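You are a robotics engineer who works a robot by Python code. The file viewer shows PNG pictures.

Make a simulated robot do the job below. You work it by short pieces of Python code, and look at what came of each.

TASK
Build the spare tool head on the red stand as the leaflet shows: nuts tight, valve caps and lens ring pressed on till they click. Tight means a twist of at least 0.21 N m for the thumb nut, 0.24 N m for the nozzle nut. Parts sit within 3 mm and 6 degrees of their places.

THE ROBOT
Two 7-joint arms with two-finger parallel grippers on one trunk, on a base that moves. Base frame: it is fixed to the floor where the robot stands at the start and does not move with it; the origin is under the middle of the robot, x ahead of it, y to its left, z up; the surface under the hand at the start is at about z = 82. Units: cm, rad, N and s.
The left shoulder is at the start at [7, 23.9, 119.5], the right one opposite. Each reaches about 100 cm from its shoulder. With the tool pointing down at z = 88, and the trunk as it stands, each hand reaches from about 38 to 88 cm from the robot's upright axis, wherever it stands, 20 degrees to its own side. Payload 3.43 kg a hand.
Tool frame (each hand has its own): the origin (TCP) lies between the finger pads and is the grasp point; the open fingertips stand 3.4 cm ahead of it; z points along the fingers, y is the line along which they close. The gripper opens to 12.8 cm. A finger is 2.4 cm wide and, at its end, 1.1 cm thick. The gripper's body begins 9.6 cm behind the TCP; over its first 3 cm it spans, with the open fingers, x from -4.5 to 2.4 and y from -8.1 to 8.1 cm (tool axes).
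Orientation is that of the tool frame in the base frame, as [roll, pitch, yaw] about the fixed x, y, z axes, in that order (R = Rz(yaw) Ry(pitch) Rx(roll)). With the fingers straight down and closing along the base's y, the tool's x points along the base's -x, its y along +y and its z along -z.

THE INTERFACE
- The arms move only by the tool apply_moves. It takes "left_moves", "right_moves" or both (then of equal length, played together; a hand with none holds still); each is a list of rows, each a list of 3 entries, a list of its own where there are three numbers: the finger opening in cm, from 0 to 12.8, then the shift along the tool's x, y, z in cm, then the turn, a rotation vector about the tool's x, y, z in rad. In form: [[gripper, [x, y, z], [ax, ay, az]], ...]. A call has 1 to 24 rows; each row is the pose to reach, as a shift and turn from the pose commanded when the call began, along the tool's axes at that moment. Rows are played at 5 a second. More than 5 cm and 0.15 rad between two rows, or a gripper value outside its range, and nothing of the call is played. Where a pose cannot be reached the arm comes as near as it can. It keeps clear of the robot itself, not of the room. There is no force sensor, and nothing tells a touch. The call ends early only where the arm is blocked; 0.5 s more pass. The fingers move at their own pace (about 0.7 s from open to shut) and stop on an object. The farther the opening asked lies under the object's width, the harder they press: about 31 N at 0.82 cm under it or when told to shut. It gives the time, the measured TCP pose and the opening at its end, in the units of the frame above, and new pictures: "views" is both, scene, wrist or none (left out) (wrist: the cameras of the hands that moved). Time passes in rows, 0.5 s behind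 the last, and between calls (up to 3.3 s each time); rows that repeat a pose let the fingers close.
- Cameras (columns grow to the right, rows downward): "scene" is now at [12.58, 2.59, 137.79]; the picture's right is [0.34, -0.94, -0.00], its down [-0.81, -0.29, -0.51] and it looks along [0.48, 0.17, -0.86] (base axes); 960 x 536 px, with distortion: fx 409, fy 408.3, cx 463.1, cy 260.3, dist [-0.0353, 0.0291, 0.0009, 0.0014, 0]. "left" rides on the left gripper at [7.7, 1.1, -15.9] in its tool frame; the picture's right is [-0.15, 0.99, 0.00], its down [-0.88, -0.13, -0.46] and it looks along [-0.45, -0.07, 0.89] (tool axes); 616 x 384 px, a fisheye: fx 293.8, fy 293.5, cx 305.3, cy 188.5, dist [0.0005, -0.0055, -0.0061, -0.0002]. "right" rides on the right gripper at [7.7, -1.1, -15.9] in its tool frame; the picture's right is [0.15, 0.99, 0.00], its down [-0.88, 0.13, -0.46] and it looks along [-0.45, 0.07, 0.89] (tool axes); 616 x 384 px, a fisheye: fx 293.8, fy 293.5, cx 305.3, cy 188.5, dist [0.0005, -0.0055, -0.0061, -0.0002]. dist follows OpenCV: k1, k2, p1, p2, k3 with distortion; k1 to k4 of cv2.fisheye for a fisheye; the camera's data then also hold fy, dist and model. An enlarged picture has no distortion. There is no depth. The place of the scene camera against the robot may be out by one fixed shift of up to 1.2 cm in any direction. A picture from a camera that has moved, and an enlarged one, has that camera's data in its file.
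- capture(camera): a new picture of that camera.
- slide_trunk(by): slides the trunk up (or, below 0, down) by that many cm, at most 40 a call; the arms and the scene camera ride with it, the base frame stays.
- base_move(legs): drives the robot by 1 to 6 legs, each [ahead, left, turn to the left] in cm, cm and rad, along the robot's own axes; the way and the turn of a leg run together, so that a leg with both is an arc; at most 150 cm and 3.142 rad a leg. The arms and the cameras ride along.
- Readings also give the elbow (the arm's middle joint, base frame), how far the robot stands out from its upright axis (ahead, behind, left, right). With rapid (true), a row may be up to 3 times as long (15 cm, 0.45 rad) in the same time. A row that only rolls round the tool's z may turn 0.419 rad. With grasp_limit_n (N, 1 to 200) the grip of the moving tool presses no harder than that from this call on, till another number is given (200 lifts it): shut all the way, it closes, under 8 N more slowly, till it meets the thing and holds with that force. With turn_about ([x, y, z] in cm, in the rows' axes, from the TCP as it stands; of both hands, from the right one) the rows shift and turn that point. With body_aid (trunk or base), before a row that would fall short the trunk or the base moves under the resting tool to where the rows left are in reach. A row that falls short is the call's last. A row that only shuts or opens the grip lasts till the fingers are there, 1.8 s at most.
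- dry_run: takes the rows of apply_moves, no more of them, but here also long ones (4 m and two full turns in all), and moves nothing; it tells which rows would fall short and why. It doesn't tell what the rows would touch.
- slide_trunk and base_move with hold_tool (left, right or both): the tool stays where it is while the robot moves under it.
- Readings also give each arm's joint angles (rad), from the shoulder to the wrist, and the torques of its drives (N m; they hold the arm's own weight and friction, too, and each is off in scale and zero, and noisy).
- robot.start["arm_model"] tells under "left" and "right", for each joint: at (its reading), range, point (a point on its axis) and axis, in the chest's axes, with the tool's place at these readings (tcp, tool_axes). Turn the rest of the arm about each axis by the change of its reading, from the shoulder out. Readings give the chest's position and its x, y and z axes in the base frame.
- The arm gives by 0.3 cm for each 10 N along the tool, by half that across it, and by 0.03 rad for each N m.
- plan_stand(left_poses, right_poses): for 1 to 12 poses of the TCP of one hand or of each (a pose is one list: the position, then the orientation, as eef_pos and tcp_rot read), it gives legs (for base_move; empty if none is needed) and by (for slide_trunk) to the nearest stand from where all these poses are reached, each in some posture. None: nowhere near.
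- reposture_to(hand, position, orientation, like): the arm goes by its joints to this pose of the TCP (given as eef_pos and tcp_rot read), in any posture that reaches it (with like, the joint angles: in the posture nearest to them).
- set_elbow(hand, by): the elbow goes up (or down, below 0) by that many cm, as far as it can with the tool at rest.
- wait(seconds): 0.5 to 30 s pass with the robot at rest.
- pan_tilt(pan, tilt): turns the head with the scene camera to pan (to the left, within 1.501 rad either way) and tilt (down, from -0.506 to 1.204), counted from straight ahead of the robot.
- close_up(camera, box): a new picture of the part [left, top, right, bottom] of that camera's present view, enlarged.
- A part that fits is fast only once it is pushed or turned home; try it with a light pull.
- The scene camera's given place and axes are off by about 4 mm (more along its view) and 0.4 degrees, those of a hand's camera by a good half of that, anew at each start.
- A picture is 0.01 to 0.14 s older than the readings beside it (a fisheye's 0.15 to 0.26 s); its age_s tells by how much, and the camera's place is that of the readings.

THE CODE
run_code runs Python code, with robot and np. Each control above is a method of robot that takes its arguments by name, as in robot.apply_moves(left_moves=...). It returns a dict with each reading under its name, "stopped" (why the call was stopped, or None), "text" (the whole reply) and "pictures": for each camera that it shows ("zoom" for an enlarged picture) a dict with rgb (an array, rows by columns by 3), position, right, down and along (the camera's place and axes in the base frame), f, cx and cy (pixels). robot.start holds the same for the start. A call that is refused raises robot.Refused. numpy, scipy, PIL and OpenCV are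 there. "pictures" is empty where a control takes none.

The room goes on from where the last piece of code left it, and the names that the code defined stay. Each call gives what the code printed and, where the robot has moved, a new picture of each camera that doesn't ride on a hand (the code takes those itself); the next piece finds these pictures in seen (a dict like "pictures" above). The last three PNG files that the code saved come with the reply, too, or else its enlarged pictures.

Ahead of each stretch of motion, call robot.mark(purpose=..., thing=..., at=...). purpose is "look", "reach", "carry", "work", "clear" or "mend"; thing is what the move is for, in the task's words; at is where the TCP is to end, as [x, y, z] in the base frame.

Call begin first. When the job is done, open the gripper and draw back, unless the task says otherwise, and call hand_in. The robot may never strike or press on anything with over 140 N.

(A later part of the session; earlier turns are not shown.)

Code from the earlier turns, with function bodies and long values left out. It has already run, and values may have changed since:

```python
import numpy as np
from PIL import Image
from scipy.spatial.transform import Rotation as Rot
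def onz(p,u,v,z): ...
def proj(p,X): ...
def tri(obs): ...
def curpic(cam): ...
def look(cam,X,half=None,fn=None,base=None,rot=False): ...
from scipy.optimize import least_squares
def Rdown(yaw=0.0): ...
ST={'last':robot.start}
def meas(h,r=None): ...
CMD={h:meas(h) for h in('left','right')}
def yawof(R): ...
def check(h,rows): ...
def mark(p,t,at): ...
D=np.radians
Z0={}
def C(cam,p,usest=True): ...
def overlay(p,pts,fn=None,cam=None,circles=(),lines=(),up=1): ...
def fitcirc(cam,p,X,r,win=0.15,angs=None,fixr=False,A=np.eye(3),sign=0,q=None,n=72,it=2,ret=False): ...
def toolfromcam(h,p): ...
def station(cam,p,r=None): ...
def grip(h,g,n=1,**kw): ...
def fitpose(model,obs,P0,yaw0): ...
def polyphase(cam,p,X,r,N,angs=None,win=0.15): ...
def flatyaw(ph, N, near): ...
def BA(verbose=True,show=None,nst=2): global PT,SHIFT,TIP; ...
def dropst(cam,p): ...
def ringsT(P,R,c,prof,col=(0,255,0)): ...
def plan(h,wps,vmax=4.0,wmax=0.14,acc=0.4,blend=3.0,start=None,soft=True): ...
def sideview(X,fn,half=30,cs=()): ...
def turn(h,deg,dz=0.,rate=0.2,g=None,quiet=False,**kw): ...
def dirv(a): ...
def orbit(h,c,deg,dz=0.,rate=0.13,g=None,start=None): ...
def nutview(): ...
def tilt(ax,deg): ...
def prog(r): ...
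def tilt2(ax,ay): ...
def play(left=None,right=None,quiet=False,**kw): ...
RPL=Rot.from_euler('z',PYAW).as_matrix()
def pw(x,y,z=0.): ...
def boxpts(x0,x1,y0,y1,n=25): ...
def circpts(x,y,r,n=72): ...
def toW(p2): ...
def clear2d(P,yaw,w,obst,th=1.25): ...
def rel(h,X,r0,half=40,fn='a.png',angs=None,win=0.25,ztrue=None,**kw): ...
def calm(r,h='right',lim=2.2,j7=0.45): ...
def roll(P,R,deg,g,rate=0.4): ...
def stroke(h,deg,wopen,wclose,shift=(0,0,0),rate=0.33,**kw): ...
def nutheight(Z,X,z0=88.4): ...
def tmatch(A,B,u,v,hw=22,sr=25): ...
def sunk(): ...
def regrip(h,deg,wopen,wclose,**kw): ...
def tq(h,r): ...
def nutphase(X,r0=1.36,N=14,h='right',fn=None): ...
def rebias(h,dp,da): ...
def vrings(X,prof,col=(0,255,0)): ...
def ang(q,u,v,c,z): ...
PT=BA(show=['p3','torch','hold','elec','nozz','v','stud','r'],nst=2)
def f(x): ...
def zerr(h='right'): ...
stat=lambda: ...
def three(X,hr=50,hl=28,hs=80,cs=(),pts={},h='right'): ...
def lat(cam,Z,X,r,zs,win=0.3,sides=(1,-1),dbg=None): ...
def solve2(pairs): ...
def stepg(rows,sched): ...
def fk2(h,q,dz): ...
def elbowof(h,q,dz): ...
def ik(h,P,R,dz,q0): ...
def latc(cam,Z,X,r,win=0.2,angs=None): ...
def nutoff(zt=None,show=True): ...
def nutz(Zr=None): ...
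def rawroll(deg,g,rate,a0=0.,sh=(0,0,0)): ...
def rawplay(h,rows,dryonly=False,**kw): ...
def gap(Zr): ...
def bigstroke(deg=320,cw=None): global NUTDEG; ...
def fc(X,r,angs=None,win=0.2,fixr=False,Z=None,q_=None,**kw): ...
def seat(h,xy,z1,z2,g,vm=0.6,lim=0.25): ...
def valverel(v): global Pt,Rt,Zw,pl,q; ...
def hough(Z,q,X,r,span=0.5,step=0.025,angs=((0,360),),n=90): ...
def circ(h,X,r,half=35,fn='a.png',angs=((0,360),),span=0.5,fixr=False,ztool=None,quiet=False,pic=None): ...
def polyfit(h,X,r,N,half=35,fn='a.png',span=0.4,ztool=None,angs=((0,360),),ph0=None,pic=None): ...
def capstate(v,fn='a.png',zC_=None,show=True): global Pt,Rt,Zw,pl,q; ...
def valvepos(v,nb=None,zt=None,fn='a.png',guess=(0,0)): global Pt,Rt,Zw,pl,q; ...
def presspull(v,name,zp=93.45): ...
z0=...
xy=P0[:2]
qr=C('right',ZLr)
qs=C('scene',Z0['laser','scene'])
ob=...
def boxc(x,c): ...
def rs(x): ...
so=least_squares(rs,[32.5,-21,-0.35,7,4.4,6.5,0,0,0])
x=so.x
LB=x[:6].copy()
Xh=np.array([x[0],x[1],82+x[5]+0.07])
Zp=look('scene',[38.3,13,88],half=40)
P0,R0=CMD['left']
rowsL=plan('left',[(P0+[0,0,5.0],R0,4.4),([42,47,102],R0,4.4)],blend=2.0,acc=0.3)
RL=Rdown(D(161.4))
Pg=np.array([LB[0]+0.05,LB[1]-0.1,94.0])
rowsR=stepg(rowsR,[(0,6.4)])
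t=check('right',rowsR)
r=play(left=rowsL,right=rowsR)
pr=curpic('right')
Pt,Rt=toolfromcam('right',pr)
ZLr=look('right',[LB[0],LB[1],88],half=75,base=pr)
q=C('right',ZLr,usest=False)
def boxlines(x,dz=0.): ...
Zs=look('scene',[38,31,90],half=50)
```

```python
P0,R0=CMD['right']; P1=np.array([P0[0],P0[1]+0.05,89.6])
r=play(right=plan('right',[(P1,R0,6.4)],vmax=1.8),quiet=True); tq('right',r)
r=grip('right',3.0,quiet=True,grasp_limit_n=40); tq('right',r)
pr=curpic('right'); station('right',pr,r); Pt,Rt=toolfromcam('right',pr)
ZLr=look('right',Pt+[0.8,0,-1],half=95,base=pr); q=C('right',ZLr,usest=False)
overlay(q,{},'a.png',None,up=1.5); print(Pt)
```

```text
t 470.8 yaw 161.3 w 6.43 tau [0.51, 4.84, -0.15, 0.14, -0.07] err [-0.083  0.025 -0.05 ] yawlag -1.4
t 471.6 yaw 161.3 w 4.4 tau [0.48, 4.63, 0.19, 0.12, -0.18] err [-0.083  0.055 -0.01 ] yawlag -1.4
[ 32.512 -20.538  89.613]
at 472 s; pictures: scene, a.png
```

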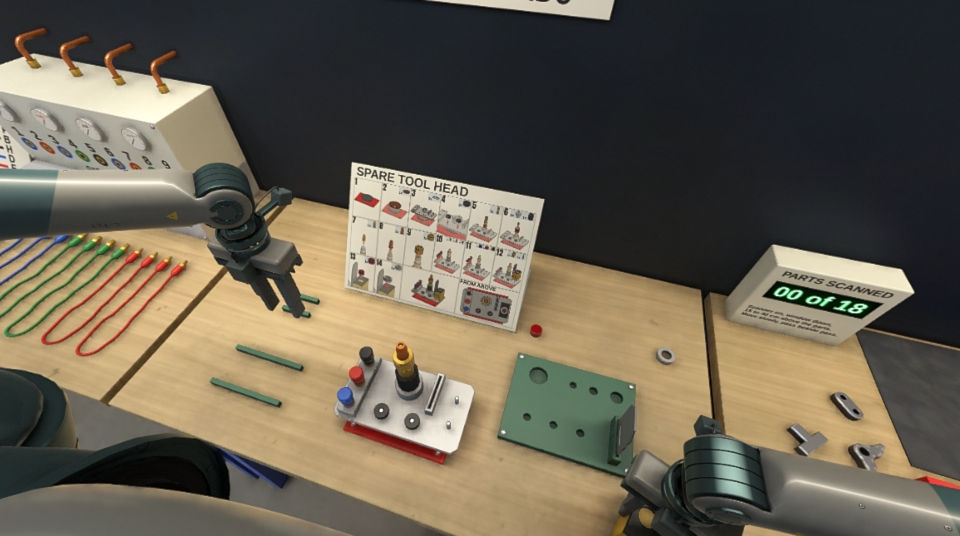

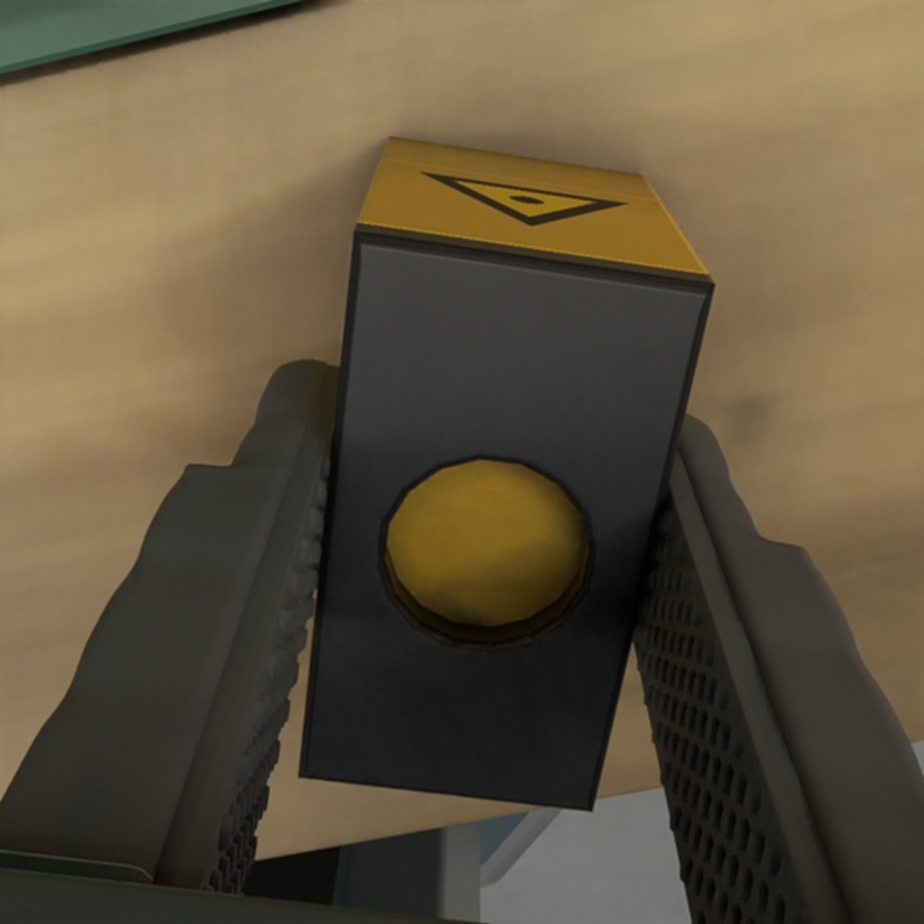

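```python
obs=[((1,1,1),355,231),((1,-1,1),714,283),((-1,-1,1),593,810),((-1,1,1),299,777),((1,1,0),389,137),((1,-1,0),641,175)]
def lasfit(q,obs,Pt,Rt,s=1.5,x0=None):
    # box in the tool frame: centre of its foot (x,y,z), small turns; 8.0 x 4.4, h to the foot of the top chamfer
    def pts(x,c): return Pt+Rt@(x[:3]+Rot.from_rotvec(x[3:6]).as_matrix()@np.array([c[0]*4.0,-c[1]*2.2,-c[2]*x[6]]))
    f_=lambda x:np.concatenate([proj(q,pts(x,c))[0]-(np.array([u,v])+0.5)/s+0.5 for c,u,v in obs]+[x[3:4]/0.004,x[4:5]/0.006,[(x[2]-7.6)/0.1]])
    so=least_squares(f_,[0,0,7.6,0,0,0,7.35]); print(np.round(so.x,3),np.round(so.fun,1)); return so.x
LT=lasfit(q,obs,Pt,Rt)
ZP=look('scene',[40,14.5,88],half=62); overlay(ZP,{},'a.png','scene',up=1.3)
plL=curpic('left'); ZPl=look('left',[39,14.5,88],half=45,base=plL); overlay(ZPl,{},'b.png','left',up=1.3)
```

```text
[-0.088 -0.024  7.597  0.006 -0.005 -0.001  7.567] [-0.8 -0.  -0.3  0.3  0.1  0.3  0.2 -0.5  0.7 -0.1  0.5 -0.1  1.5 -0.8 -0. ]
at 472 s; pictures: a.png, b.png
```

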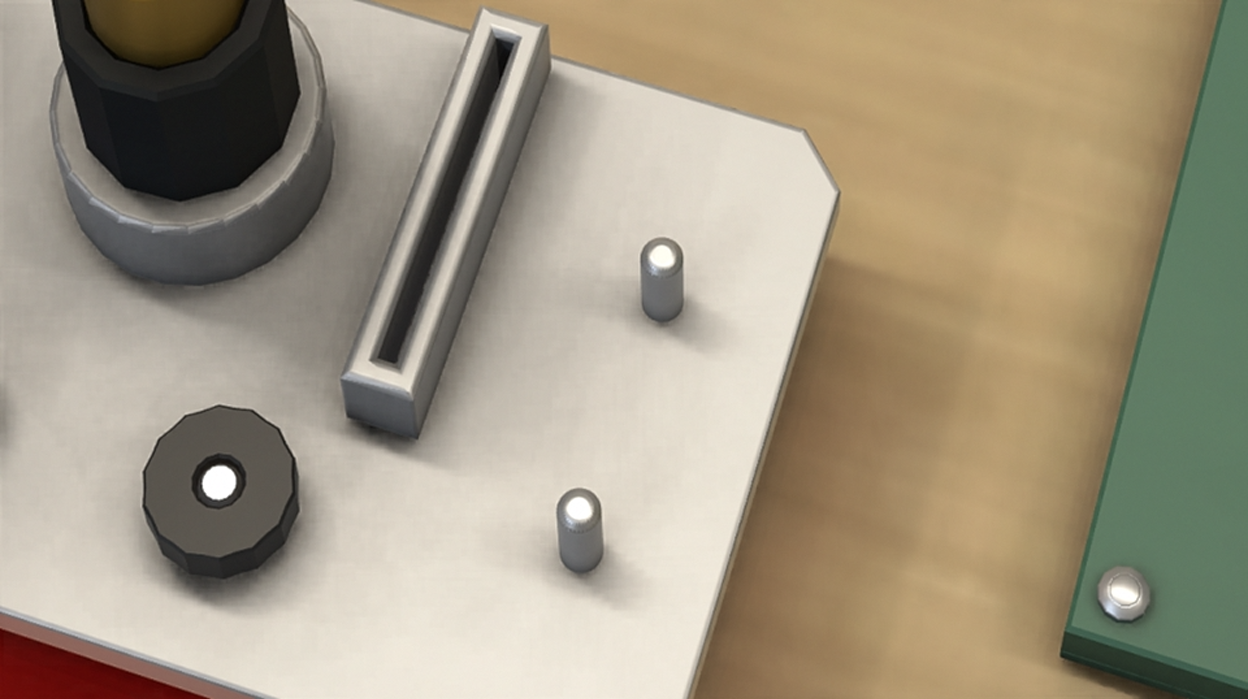

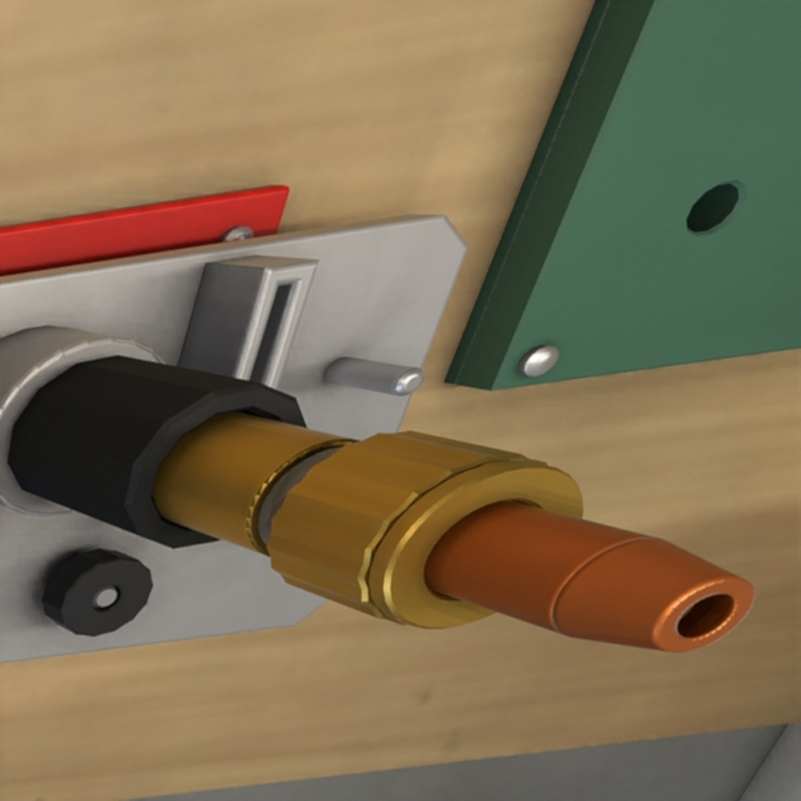

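```python
qs=C('scene',ZP); ql=C('left',ZPl); S=lambda u,v:((u+0.5)/1.3-0.5,(v+0.5)/1.3-0.5)
for n,a,b in [('pF',(662,257),(410,381)),('c1',(803,131),(443,217)),('c2',(838,191),(466,249)),('oFL',(491,29),(279,284)),('oFR',(520,37),(301,279)),('sFR',(549,25),(318,261))]:
    print(n,tri([(qs,*S(*a)),(ql,*S(*b))]))
M={}
for n,uv,z in [('pF',(662,257),88.75),('pN',(579,509),88.75),('c1',(803,131),86.62),('c2',(838,191),86.62),('oFL',(491,29),88.52),('oFR',(520,37),88.52),('oNR',(398,369),88.52),('oNL',(371,361),88.52),('sFL',(484,8),88.42),('sFR',(549,25),88.42),('sNR',(413,393),88.42),('sNL',(342,377),88.42)]:
    M[n]=onz(qs,*S(*uv),z)
for n,X in [('pFb',M['pF']),('pNb',M['pN'])]:
    X2,rr,e=fitcirc('scene',ZP,[X[0],X[1],86.64],0.4,win=0.12,angs=[(130,260)],fixr=True); M[n]=X2
    print(n,X2-X, lat('scene',ZP,X,0.4,[87.0,87.5,88.0],win=0.12)[1])
pm=(M['pF']+M['pN'])/2; yawP=np.degrees(np.arctan2(*(M['pF']-M['pN'])[[1,0]])); print('pins mid',pm,'yaw',yawP,'dist',np.linalg.norm(M['pF']-M['pN']))
print('slot yaw',np.degrees(np.arctan2(*(M['oFL']+M['oFR']-M['oNL']-M['oNR'])[[1,0]])))
Rp=Rot.from_euler('z',D(2.3)).as_matrix()
for n in M: print(n,np.round(M[n],2),np.round(Rp.T@(M[n]-[pm[0],pm[1],86.62]),3))
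```

```text
pF (array([40.754, 13.008, 88.802]), [0.055, 0.055])
c1 (array([44.829, 11.62 , 86.703]), [0.039, 0.039])
c2 (array([43.887, 10.603, 86.728]), [0.024, 0.024])
oFL (array([43.867, 17.641, 88.765]), [0.045, 0.045])
oFR (array([43.923, 17.063, 88.734]), [0.053, 0.053])
sFR (array([44.354, 16.659, 88.638]), [0.026, 0.026])
   scene n [-0.356  0.935] off [0.012 0.009 0.008] r [0.4   0.4   0.398]
pFb [ 0.026  0.018 -2.11 ] 0.009000790026848672
   scene n [-0.411  0.912] off [0.008 0.009 0.009] r [0.398 0.4   0.394]
pNb [ 0.01   0.012 -2.11 ] 0.009001090604447365
pins mid [38.33  12.944 88.75 ] yaw 2.275772976444309 dist 4.788671272566459
slot yaw 2.53611697185108
pF [40.72 13.04 88.75] [ 2.394 -0.001  2.13 ]
pN [35.94 12.85 88.75] [-2.394  0.001  2.13 ]
c1 [44.83 11.64 86.62] [ 6.439 -1.559  0.   ]
c2 [43.91 10.62 86.62] [ 5.482 -2.542  0.   ]
oFL [43.93 17.71 88.52] [5.786 4.538 1.9  ]
oFR [43.96 17.13 88.52] [5.798 3.953 1.9  ]
oNR [37.25 16.86 88.52] [-0.926  3.959  1.9  ]
oNL [37.22 17.38 88.52] [-0.935  4.477  1.9  ]
sFL [44.33 18.02 88.42] [6.198 4.831 1.8  ]
sFR [44.42 16.71 88.42] [6.241 3.52  1.8  ]
sNR [36.97 16.46 88.42] [-1.221  3.567  1.8  ]
sNL [36.8  17.78 88.42] [-1.331  4.895  1.8  ]
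pFb [40.75 13.06 86.64] [2.421 0.016 0.02 ]
pNb [35.95 12.86 86.64] [-2.384  0.012  0.02 ]
at 472 s; pictures: none, as the robot has not moved
```

```python
PM=np.array([pm[0],pm[1],86.62])
P0,R0=CMD['right']; RP=Rdown(D(182.3)); Pt_=np.array([38.5,12.86,96.9])
rows=plan('right',[(P0+[0,0,5.5],R0,3.0),([36.8,3,98.0],RP,3.0),([Pt_[0],Pt_[1],98.0],RP,3.0),(Pt_,RP,3.0)],blend=2.5,acc=0.25,vmax=3.6)
for r_ in rows: print(np.round(r_[0],1),round(yawof(r_[1])))
t=check('right',rows); print(t); assert 'every row' in t
mark('carry','laser',[Pt_[0],Pt_[1],94.25])
r=play(right=rows)
pr=curpic('right'); station('right',pr,r); Pt,Rt=toolfromcam('right',pr)
ZLr=look('right',Pt+[2.5,1,-3],half=110,base=pr); q=C('right',ZLr,usest=False)
overlay(q,{},'a.png',None,up=1.5); print(Pt)
ZP=look('scene',[39,14,89],half=62); overlay(ZP,{},'c.png','scene',up=1.3)
ZPl=look('left',[39,14.5,90],half=45); overlay(ZPl,{},'b.png','left',up=1.3)
```

```text
[ 32.7 -20.7  90.5] 161
[ 32.7 -20.7  92.2] 161
[ 32.8 -19.9  94.7] 162
[ 33.4 -16.7  95.6] 165
[ 34.  -13.2  96. ] 168
[34.6 -9.8 96.4] 171
[35.2 -6.3 96.9] 174
[35.8 -2.9 97.3] 177
[36.4  0.5 97.7] -180
[37.  4. 98.] -178
[37.6  7.4 98. ] -178
[38.2 10.9 98. ] -178
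[38.5 12.7 97.8] -178
[38.5 12.9 97.1] -178
[38.5 12.9 96.9] -178
[38.5 12.9 96.9] -178
every row is in reach
right t 475.1 pos [38.48 12.96 96.85] yaw -177.7 err [-0.02  0.1  -0.05] aerr(mrad) [ 2.551  1.103 -0.144] w 4.4 
   q [1.108, -0.005, -1.7, 1.833, -2.053, 1.573, 1.827] tau [18.36, -4.64, 3.56, 3.63, -0.12, 0.2, -0.06] elbow [45.09, -20.72, 122.2] chest [0.43, 0.37, 141.37]
[38.363 12.951 96.832]
at 475 s; pictures: scene, a.png, c.png, b.png
```

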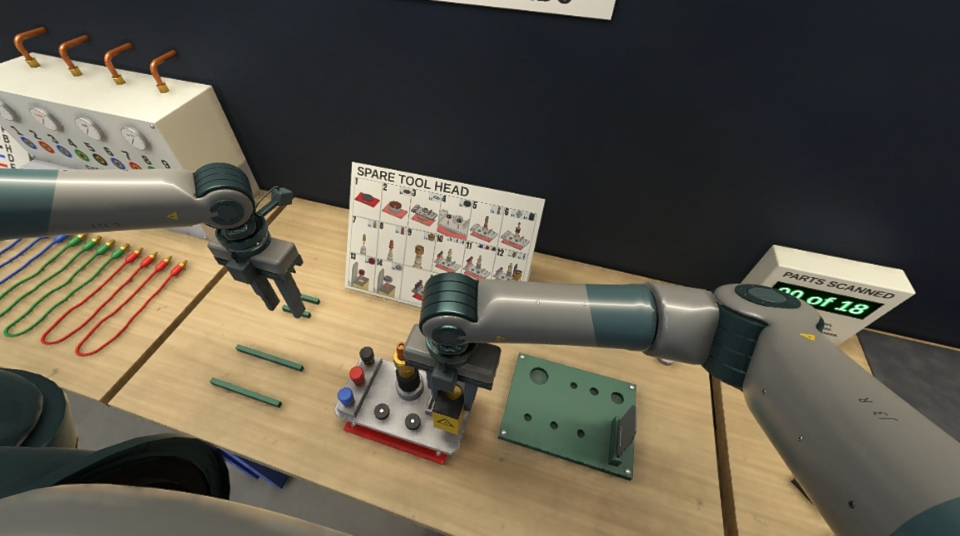

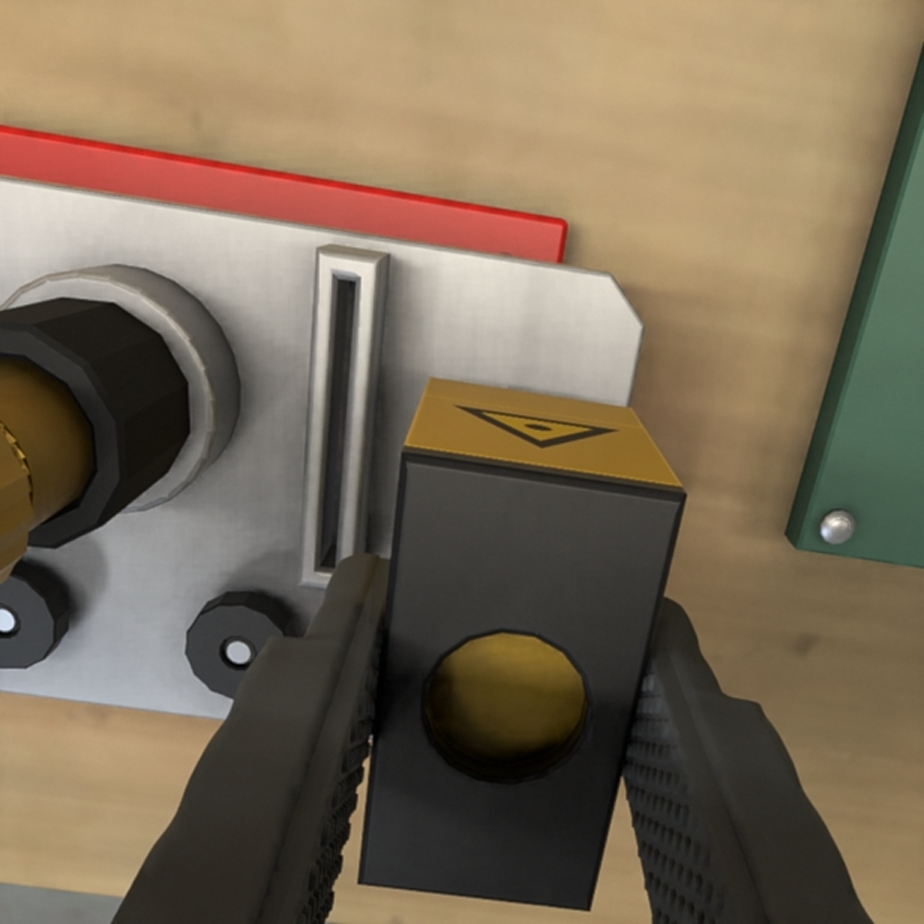

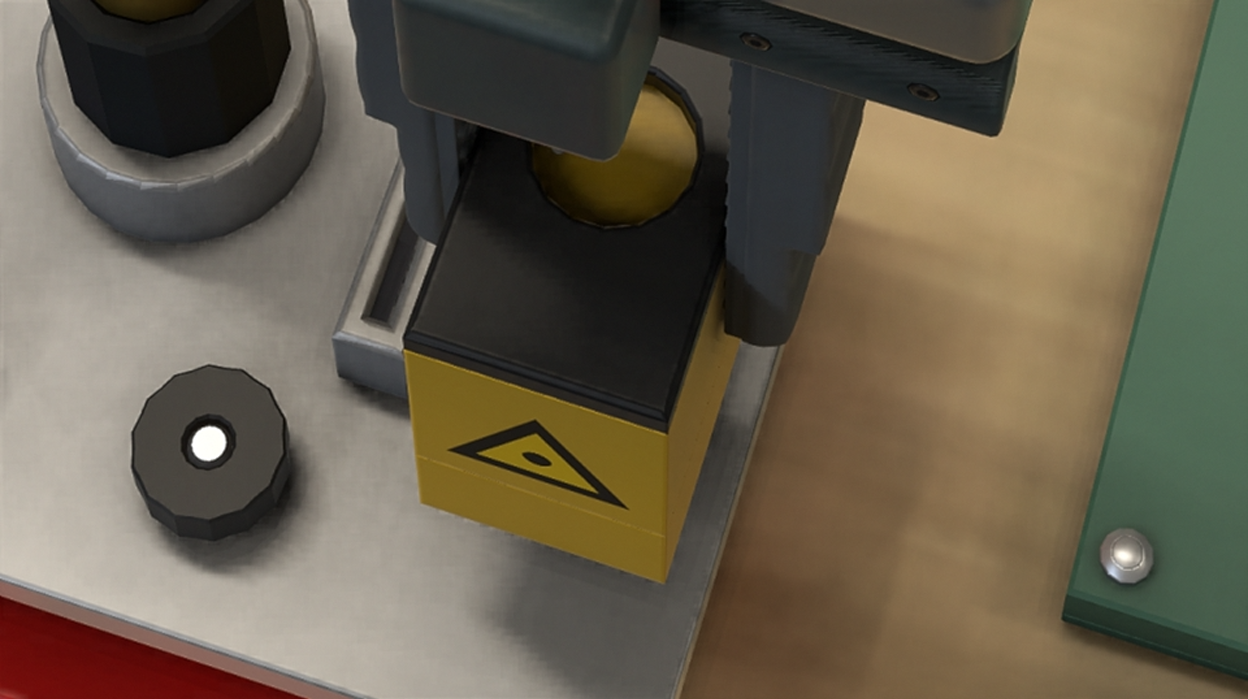

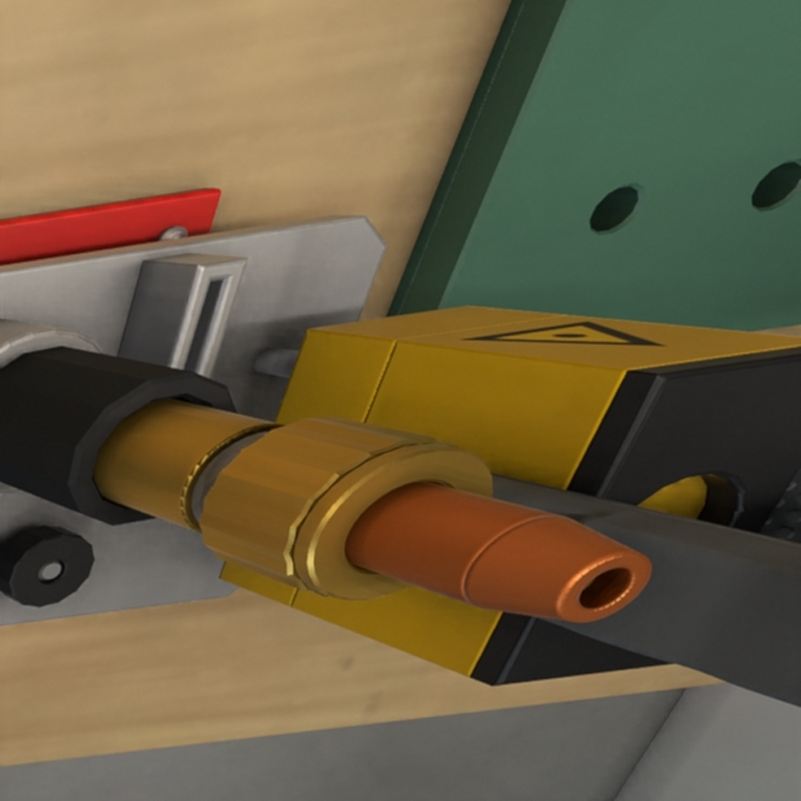

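```python
obs=[((1,1,1),402,451),((1,-1,1),686,492),((-1,-1,1),589,910),((-1,1,1),358,883),((1,1,0),430,377),((1,-1,0),631,408)]
LT2=lasfit(q,obs,Pt,Rt); foot=Pt+Rt@LT2[:3]; yawL=yawof(Rt@Rot.from_rotvec(LT2[3:6]).as_matrix())+180
S15=lambda u,v:((u+0.5)/1.5-0.5,(v+0.5)/1.5-0.5)
zt=(Pt[2]+meas('right')[0][2]+CMD['right'][0][2])/3; dz=Pt[2]-zt
A_=[];B_=[]
for n,uv in [('c1',(611,274)),('c2',(643,323)),('oFL',(332,270)),('oFR',(361,274)),('oNL',(314,571)),('sFL',(316,249)),('sFR',(389,256))]:
    X=onz(q,*S15(*uv),M[n][2]+dz); A_.append(M[n][:2]); B_.append(X[:2]); print(n,np.round(X[:2]-M[n][:2],3))
A_=np.array(A_);B_=np.array(B_)
def rig(A_,B_,p):
    so=least_squares(lambda x:((A_-p)@np.array([[np.cos(x[2]),np.sin(x[2])],[-np.sin(x[2]),np.cos(x[2])]])+p+x[:2]-B_).ravel(),[0,0,0]); return so.x
x=rig(A_,B_,PM[:2]); print('pins mid in cam frame',PM[:2]+x[:2],'yaw',2.3+np.degrees(x[2]),'mean shift',(B_-A_).mean(0))
print('laser foot',foot,'yaw',yawL, 'foot-pins',foot[:2]-PM[:2]-(B_-A_).mean(0))
qs=C('scene',ZP); ql=C('left',ZPl)
sh=onz(qs,*S(361,318),88.52)-M['oNL']; print('scene shift',sh, onz(qs,*S(333,335),88.42)-M['sNL'])
nl=onz(qs,*S(421,503),foot[2]-dz)-sh; nr=onz(qs,*S(666,583),foot[2]-dz)-sh; print('near foot corners',Rp.T@(nl-PM),Rp.T@(nr-PM))
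shl=onz(ql,*S(365,218),86.62)-M['c1']; print('left shift',shl)
print('left view corners',[np.round(Rp.T@(onz(ql,*S(*uv),foot[2]-dz)-shl-PM),2) for uv in [(308,329),(467,306),(219,576)]])
```

```text
[-0.071 -0.012  7.563  0.002 -0.004  0.001  7.525] [-0.5 -0.1 -0.1  0.7  0.7  0.  -0.3 -0.5  0.8  0.  -0.2 -0.3  0.6 -0.7 -0.4]
c1 [-0.037  0.082]
c2 [-0.011  0.118]
oFL [-0.081  0.086]
oFR [-0.08  0.05]
oNL [-0.137  0.119]
sFL [-0.145  0.172]
sFR [-0.09  -0.068]
pins mid in cam frame [38.26 13.  ] yaw 2.577287972822769 mean shift [-0.083  0.08 ]
laser foot [38.284 12.993 89.269] yaw 2.1928861999617197 foot-pins [ 0.037 -0.031]
scene shift [0.021 0.059 0.   ] [0.017 0.029 0.   ]
near foot corners [-3.904  2.221  2.678] [-3.914 -2.2    2.678]
left shift [ 0.002 -0.122  0.   ]
left view corners [array([4.01, 1.86, 2.68]), array([ 4.  , -2.53,  2.68]), array([-3.98,  1.89,  2.68])]
at 475 s; pictures: none, as the robot has not moved
```

```python
P0,R0=CMD['right']
r=seat('right',P0[:2]+[-0.04,0.01],95.6,93.9,3.0,vm=0.55)
ZP=look('scene',[39,14,89],half=62); overlay(ZP,{},'c.png','scene',up=1.0)
ZPl=look('left',[39,14.5,90],half=45); overlay(ZPl,{},'b.png','left',up=1.0)
ZLr=look('right',meas('right')[0]+[2.5,1,-3],half=110); overlay(ZLr,{},'a.png',None)
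```

```text
t 476.4 yaw -177.7 w 4.4 tau [3.54, 3.96, -0.18, 0.13, -0.03] err [ 0.   -0.03 -0.09] yawlag -0.1
t 477.9 yaw -177.7 w 4.4 tau [2.09, 2.04, 0.02, 0.18, -0.2] err [-0.07  0.19  0.27] yawlag -0.1
at 478 s; pictures: scene, c.png, b.png, a.png
```

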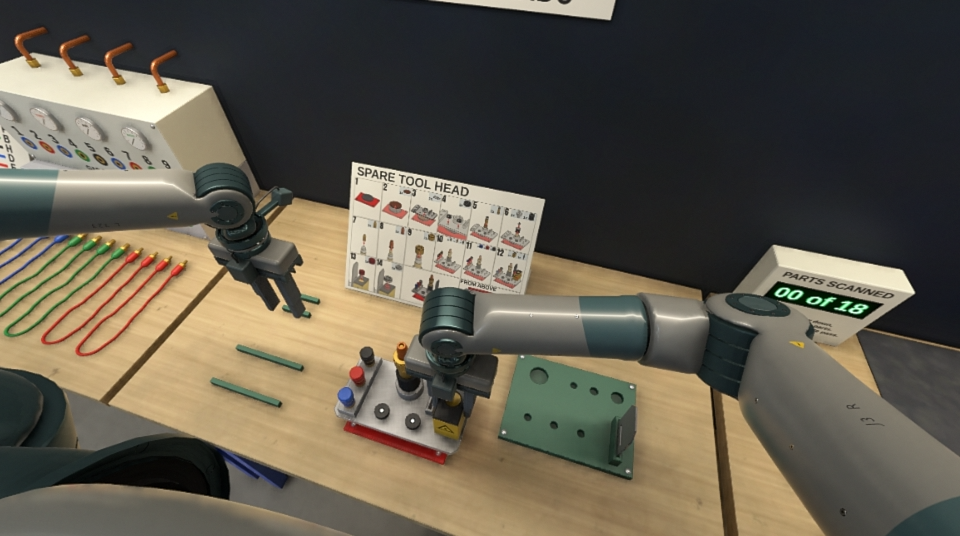

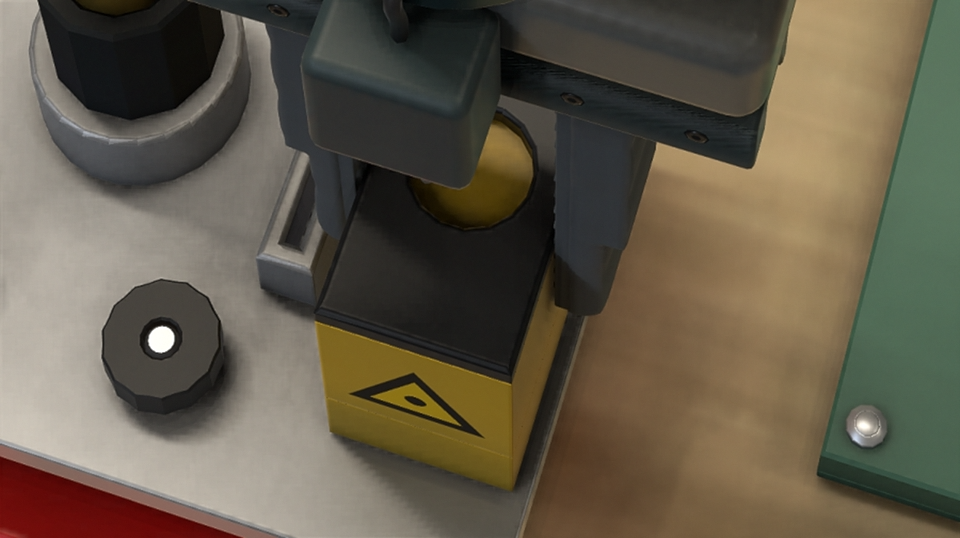

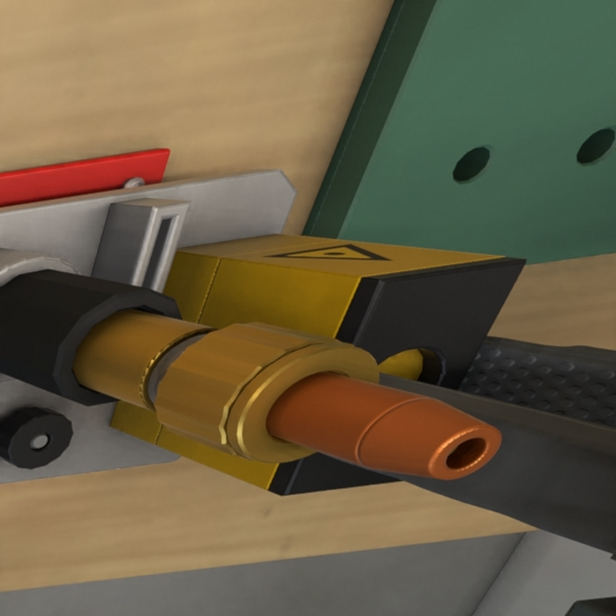

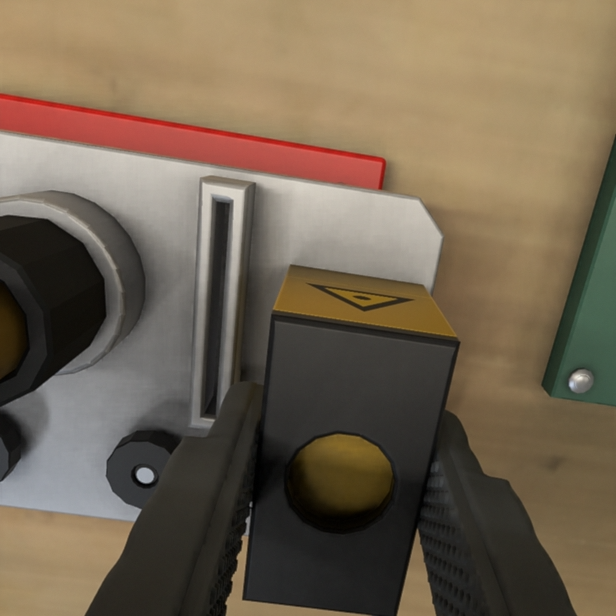

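```python
P0,R0=CMD['right']
mark('clear','laser',P0+[1,-3,5.5])
play(right=[(P0,R0,5.8)],quiet=True)
RS=Rdown(D(182)); Pg=np.array([44.28,-15.95,100.2])
rows=plan('right',[(P0+[0,0,6.0],R0,5.8),([Pg[0],Pg[1],102.0],RS,2.6),(Pg,RS,2.6)],blend=2.0,acc=0.3)
rows=stepg(rows,[(0,5.8),(0.45,2.6)])
for r_ in rows: print(np.round(r_[0],1),r_[2])
mark('reach','shield',[Pg[0],Pg[1],96.45])
r=play(right=rows)
pr=curpic('right'); station('right',pr,r); Pt,Rt=toolfromcam('right',pr)
ZS_=look('right',[44.6,-15.85,93],half=75,base=pr); q=C('right',ZS_,usest=False)
overlay(q,{},'a.png',None,up=1.5); print(Pt)
ZP=look('scene',[44.3,-15.85,91],half=62); overlay(ZP,{},'c.png','scene',up=1.0)
Zs=look('scene',[39,16,92],half=70); overlay(Zs,{},'b.png','scene',up=1.0)
```

```text
[38.5 12.9 95. ] 5.8
[38.5 12.9 97.3] 5.8
[ 38.8  11.4 100. ] 5.8
[ 39.5   7.8 100.3] 5.8
[ 40.2   4.1 100.5] 5.8
[ 41.    0.4 100.8] 5.8
[ 41.7  -3.3 101.1] 5.8
[ 42.5  -7.  101.3] 2.6
[ 43.2 -10.6 101.6] 2.6
[ 44.  -14.3 101.9] 2.6
[ 44.3 -15.9 101.2] 2.6
[ 44.3 -16.  100.4] 2.6
[ 44.3 -16.  100.2] 2.6
[ 44.3 -16.  100.2] 2.6
right t 481.5 pos [ 44.31 -15.94 100.03] yaw -177.7 err [ 0.03  0.01 -0.17] aerr(mrad) [ 0.63  -0.977  5.094] w 2.55 
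   q [1.213, 0.705, -1.681, 2.189, -1.998, 1.456, 1.485] tau [16.88, 0.26, 2.4, 2.55, -0.12, 0.09, -0.17] elbow [39.48, -48.9, 129.13] chest [0.47, 0.19, 141.4]
[ 44.167 -15.858 100.028]
at 481 s; pictures: scene, a.png, c.png, b.png
```

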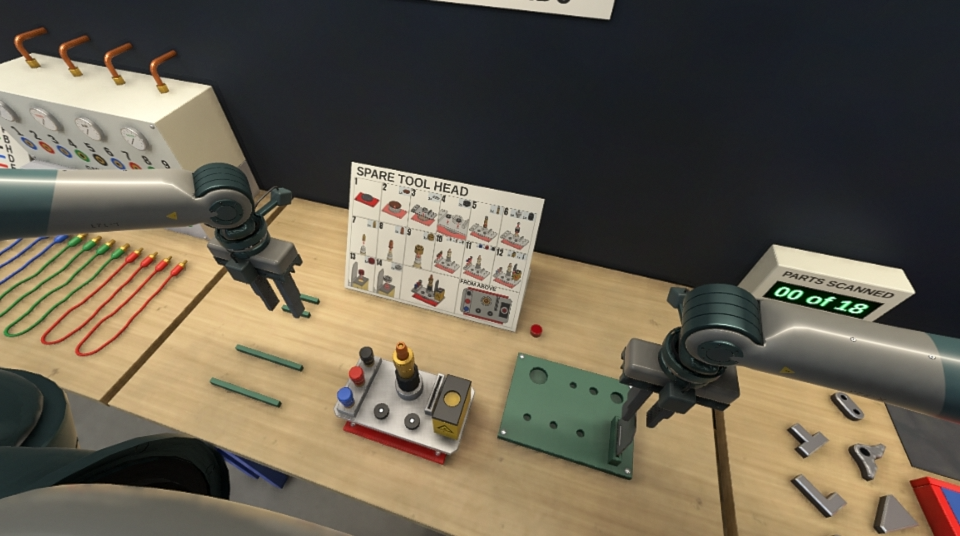

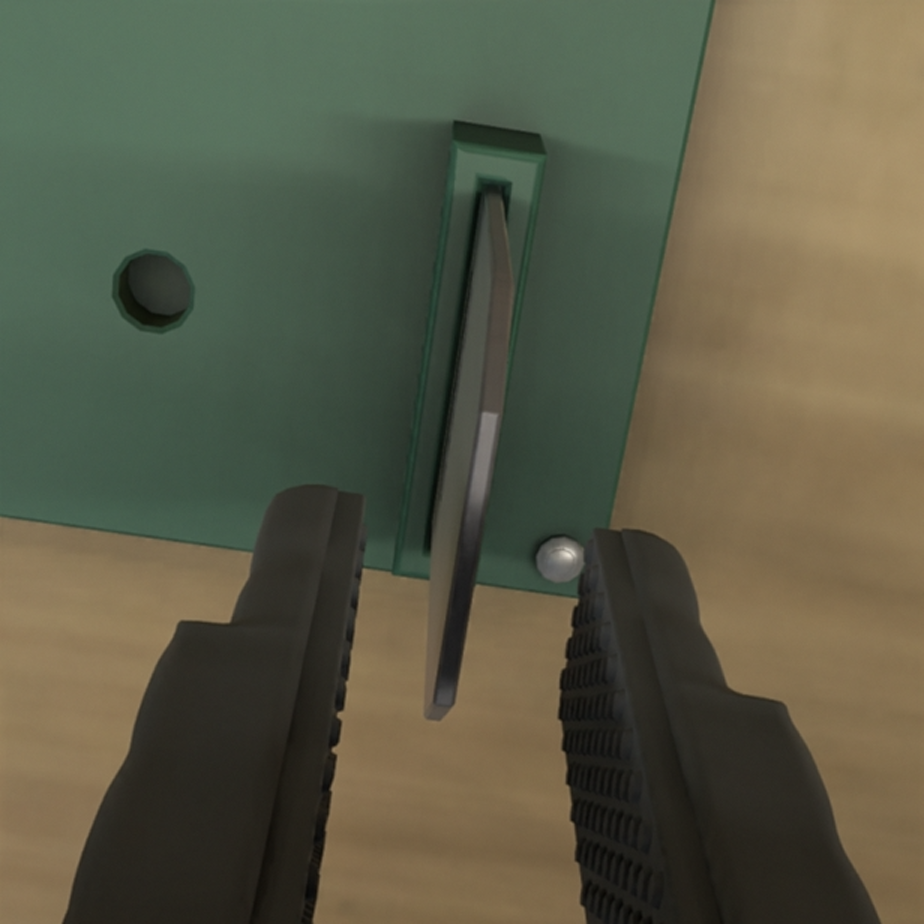

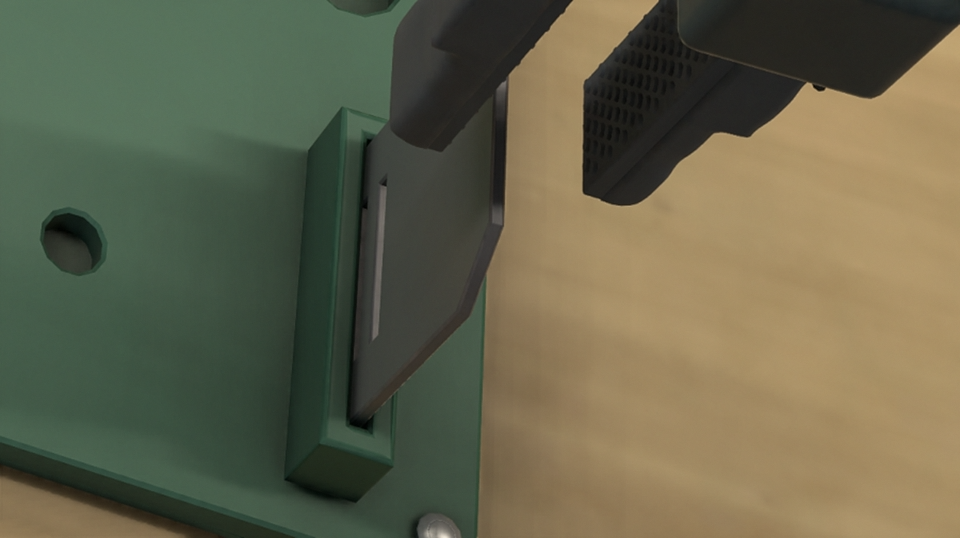

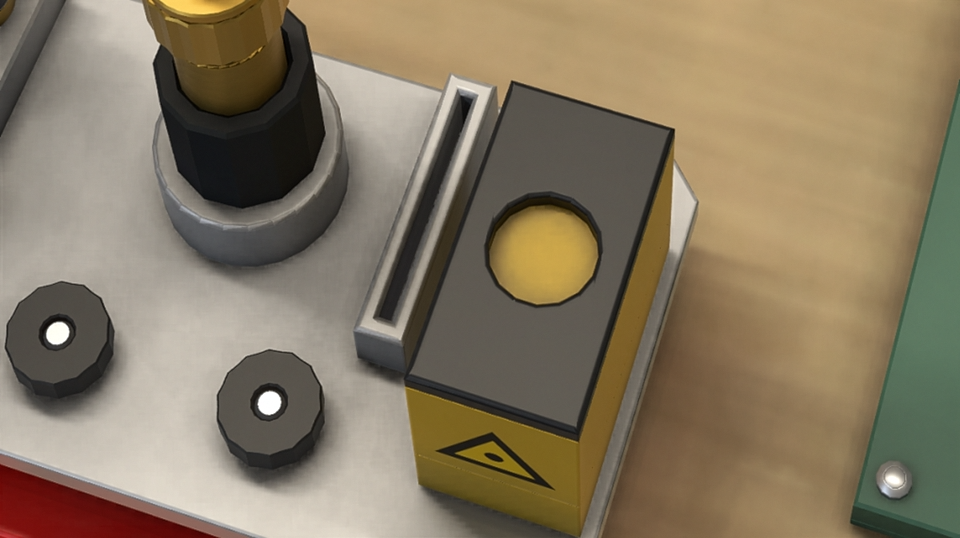

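```python
zt=(Pt[2]+meas('right')[0][2]+CMD['right'][0][2])/3; dz=Pt[2]-zt
P_={}
for n,uv,z in [('topF',(490,413),95.95),('topN',(446,702),95.95),('shF',(503,281),94.12),('shN',(434,718),94.12),('lowF',(493,193),86.7),('slotFL',(477,177),86.74),('slotFR',(512,182),86.74)]:
    P_[n]=onz(q,*S15(*uv),z+dz)-Pt; print(n,np.round(P_[n],3))
print('mid top',(P_['topF']+P_['topN'])/2,'mid sh',(P_['shF']+P_['shN'])/2,'yaw',np.degrees(np.arctan2(*(P_['topF']-P_['topN'])[[1,0]])),np.degrees(np.arctan2(*(P_['shF']-P_['shN'])[[1,0]])), 'tool yaw',yawof(Rt)+180)
print('thickness',np.linalg.norm(onz(q,*S15(481,411),95.9+dz)-onz(q,*S15(500,414),95.9+dz)))
qs=C('scene',ZP); qq=C('right',ZS_)
print(tri([(qs,497,225),(qq,*S15(446,702))]),tri([(qs,469,316),(qq,*S15(434,718))]))
```

```text
topF [ 2.12   0.096 -4.136]
topN [-1.782 -0.087 -4.136]
shF [ 3.336  0.14  -5.966]
shN [-2.919 -0.105 -5.966]
lowF [  3.309   0.138 -13.386]
slotFL [  3.515   0.452 -13.346]
slotFR [  3.545  -0.137 -13.346]
mid top [ 0.169  0.004 -4.136] mid sh [ 0.209  0.017 -5.966] yaw 2.673918965438795 2.2406452914200186 tool yaw 2.3771425829325494
thickness 0.2338752575013379
(array([ 42.342, -16.02 ,  95.846]), [0.073, 0.073]) (array([ 41.151, -16.094,  93.938]), [0.125, 0.125])
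at 481 s; pictures: none, as the robot has not moved
```

```python
P0,R0=CMD['right']; P1=np.array([P0[0]+0.18,P0[1]+0.02,96.45])
r=play(right=plan('right',[(P1,R0,2.6)],vmax=1.6),quiet=True); tq('right',r)
r=grip('right',0.0,quiet=True,grasp_limit_n=25); tq('right',r)
if r['right_width']>0.6: r=grip('right',0.0,quiet=True); tq('right',r)
pr=curpic('right'); station('right',pr,r); Pt,Rt=toolfromcam('right',pr)
ZS_=look('right',Pt+[1.5,0,-3],half=75,base=pr); q=C('right',ZS_,usest=False)
overlay(q,{},'a.png',None,up=1.5); print(Pt)
ZP=look('scene',[44.3,-15.85,91],half=62); overlay(ZP,{},'c.png','scene',up=1.0)
```

```text
t 483.0 yaw -177.8 w 2.55 tau [1.73, 3.29, -0.24, 0.17, -0.1] err [-0.06  0.14 -0.04] yawlag 3.1
t 484.0 yaw -177.8 w 0.25 tau [2.27, 3.03, -0.16, -0.08, -0.1] err [-0.03  0.11  0.  ] yawlag 3.1
[ 44.298 -15.836  96.398]
at 484 s; pictures: scene, a.png, c.png
```

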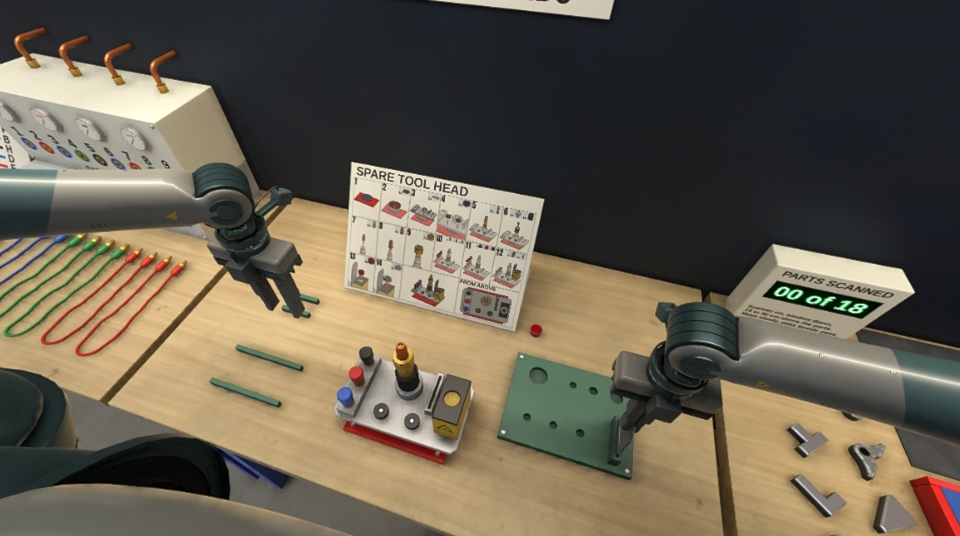

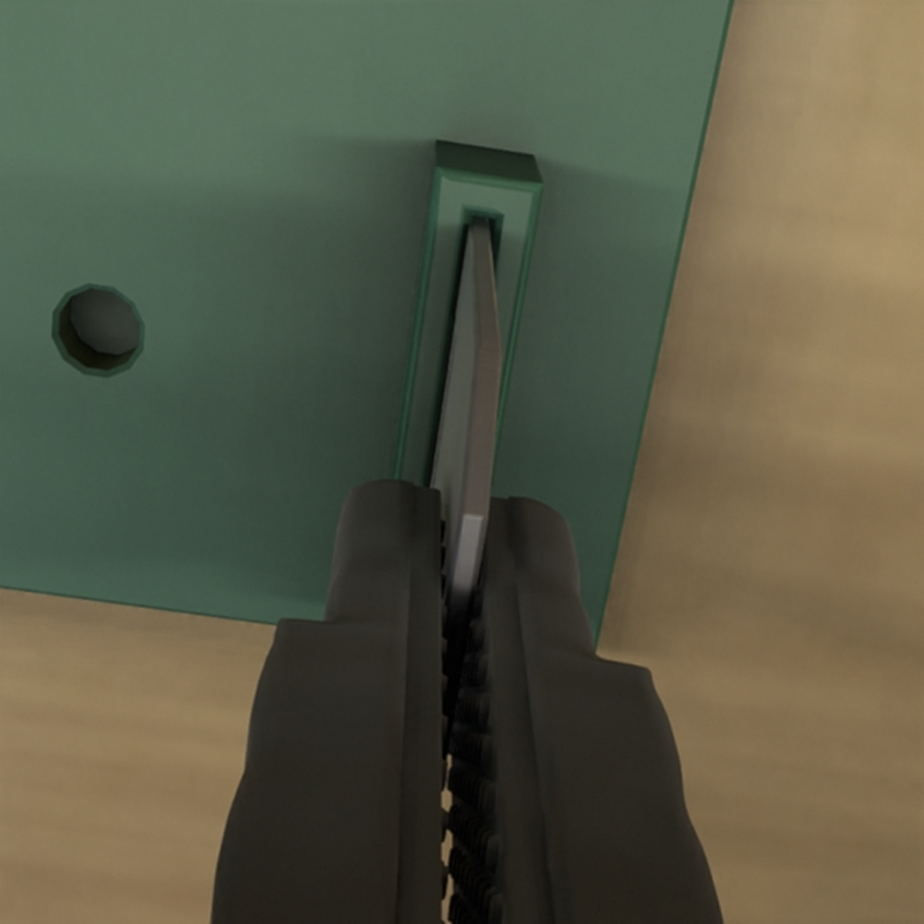

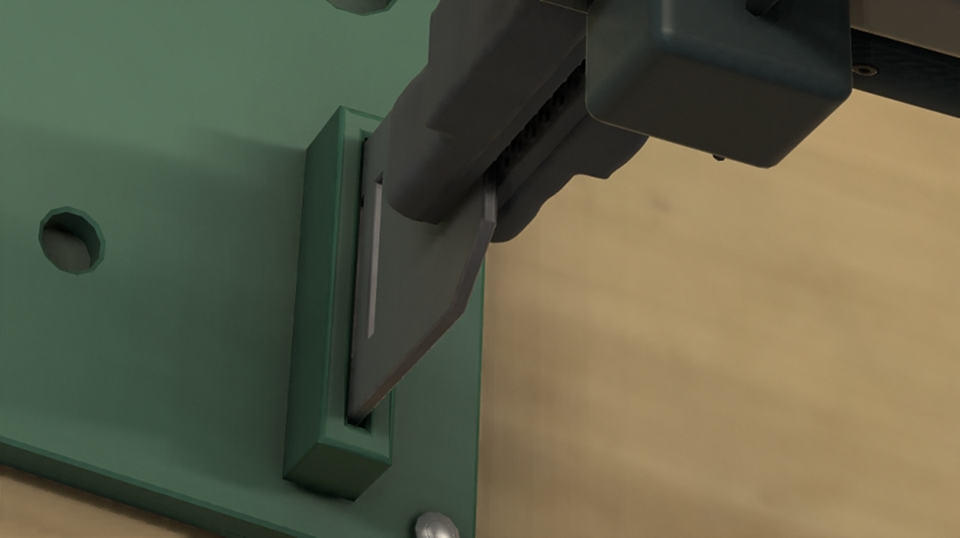

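```python
P0,R0=CMD['right']; SL=PM+Rp@[2.43,4.22,1.9]; print(SL)
Pt_=np.array([SL[0]+0.06,SL[1]-0.09,103.2]); RS2=Rdown(D(182.2))
rows=plan('right',[(P0+[0,0,8.0],R0,0.0),([41.9,5,110.3],RS2,0.0),([Pt_[0],Pt_[1],110.3],RS2,0.0),(Pt_,RS2,0.0)],blend=2.0,acc=0.22,vmax=3.4)
for r_ in rows: print(np.round(r_[0],1))
t=check('right',rows); print(t); assert 'every row' in t
mark('carry','shield',[Pt_[0],Pt_[1],100.0])
r=play(right=rows)
pr=curpic('right'); station('right',pr,r); Pt,Rt=toolfromcam('right',pr)
ZS_=look('right',SL+[1.2,0,1],half=55,base=pr); q=C('right',ZS_,usest=False)
overlay(q,{},'a.png',None,up=1.5); print(Pt)
ZP=look('scene',SL+[0,0,1],half=50); overlay(ZP,{},'c.png','scene',up=1.0)
ZPl=look('left',SL+[0,0,3],half=45); overlay(ZPl,{},'b.png','left',up=1.3)
```

```text
[40.589 17.258 88.52 ]
[ 44.5 -15.9  97.2]
[ 44.5 -15.9  98.6]
[ 44.5 -15.9 100.7]
[ 44.4 -15.8 103.4]
[ 44.1 -13.3 105.2]
[ 43.8 -10.3 106. ]
[ 43.4  -7.2 106.9]
[ 43.   -4.2 107.7]
[ 42.6  -1.1 108.6]
[ 42.3   1.9 109.4]
[ 41.9   5.  110.2]
[ 41.6   8.2 110.3]
[ 41.2  11.4 110.3]
[ 40.9  14.5 110.3]
[ 40.7  17.1 109. ]
[ 40.6  17.2 105.8]
[ 40.6  17.2 104.1]
[ 40.6  17.2 103.4]
[ 40.6  17.2 103.2]
[ 40.6  17.2 103.2]
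every row is in reach
right t 488.3 pos [ 40.66  17.37 102.99] yaw -177.9 err [ 0.011  0.202 -0.21 ] aerr(mrad) [ 5.589  0.211 -1.397] w 0.25 
   q [1.246, -0.103, -1.662, 1.747, -1.906, 1.567, 1.827] tau [18.83, -4.05, 3.85, 2.52, -0.19, 0.22, -0.03] elbow [47.12, -16.14, 127.99] chest [0.3, 0.33, 141.52]
[ 40.504  17.211 103.143]
at 488 s; pictures: scene, a.png, c.png, b.png
```

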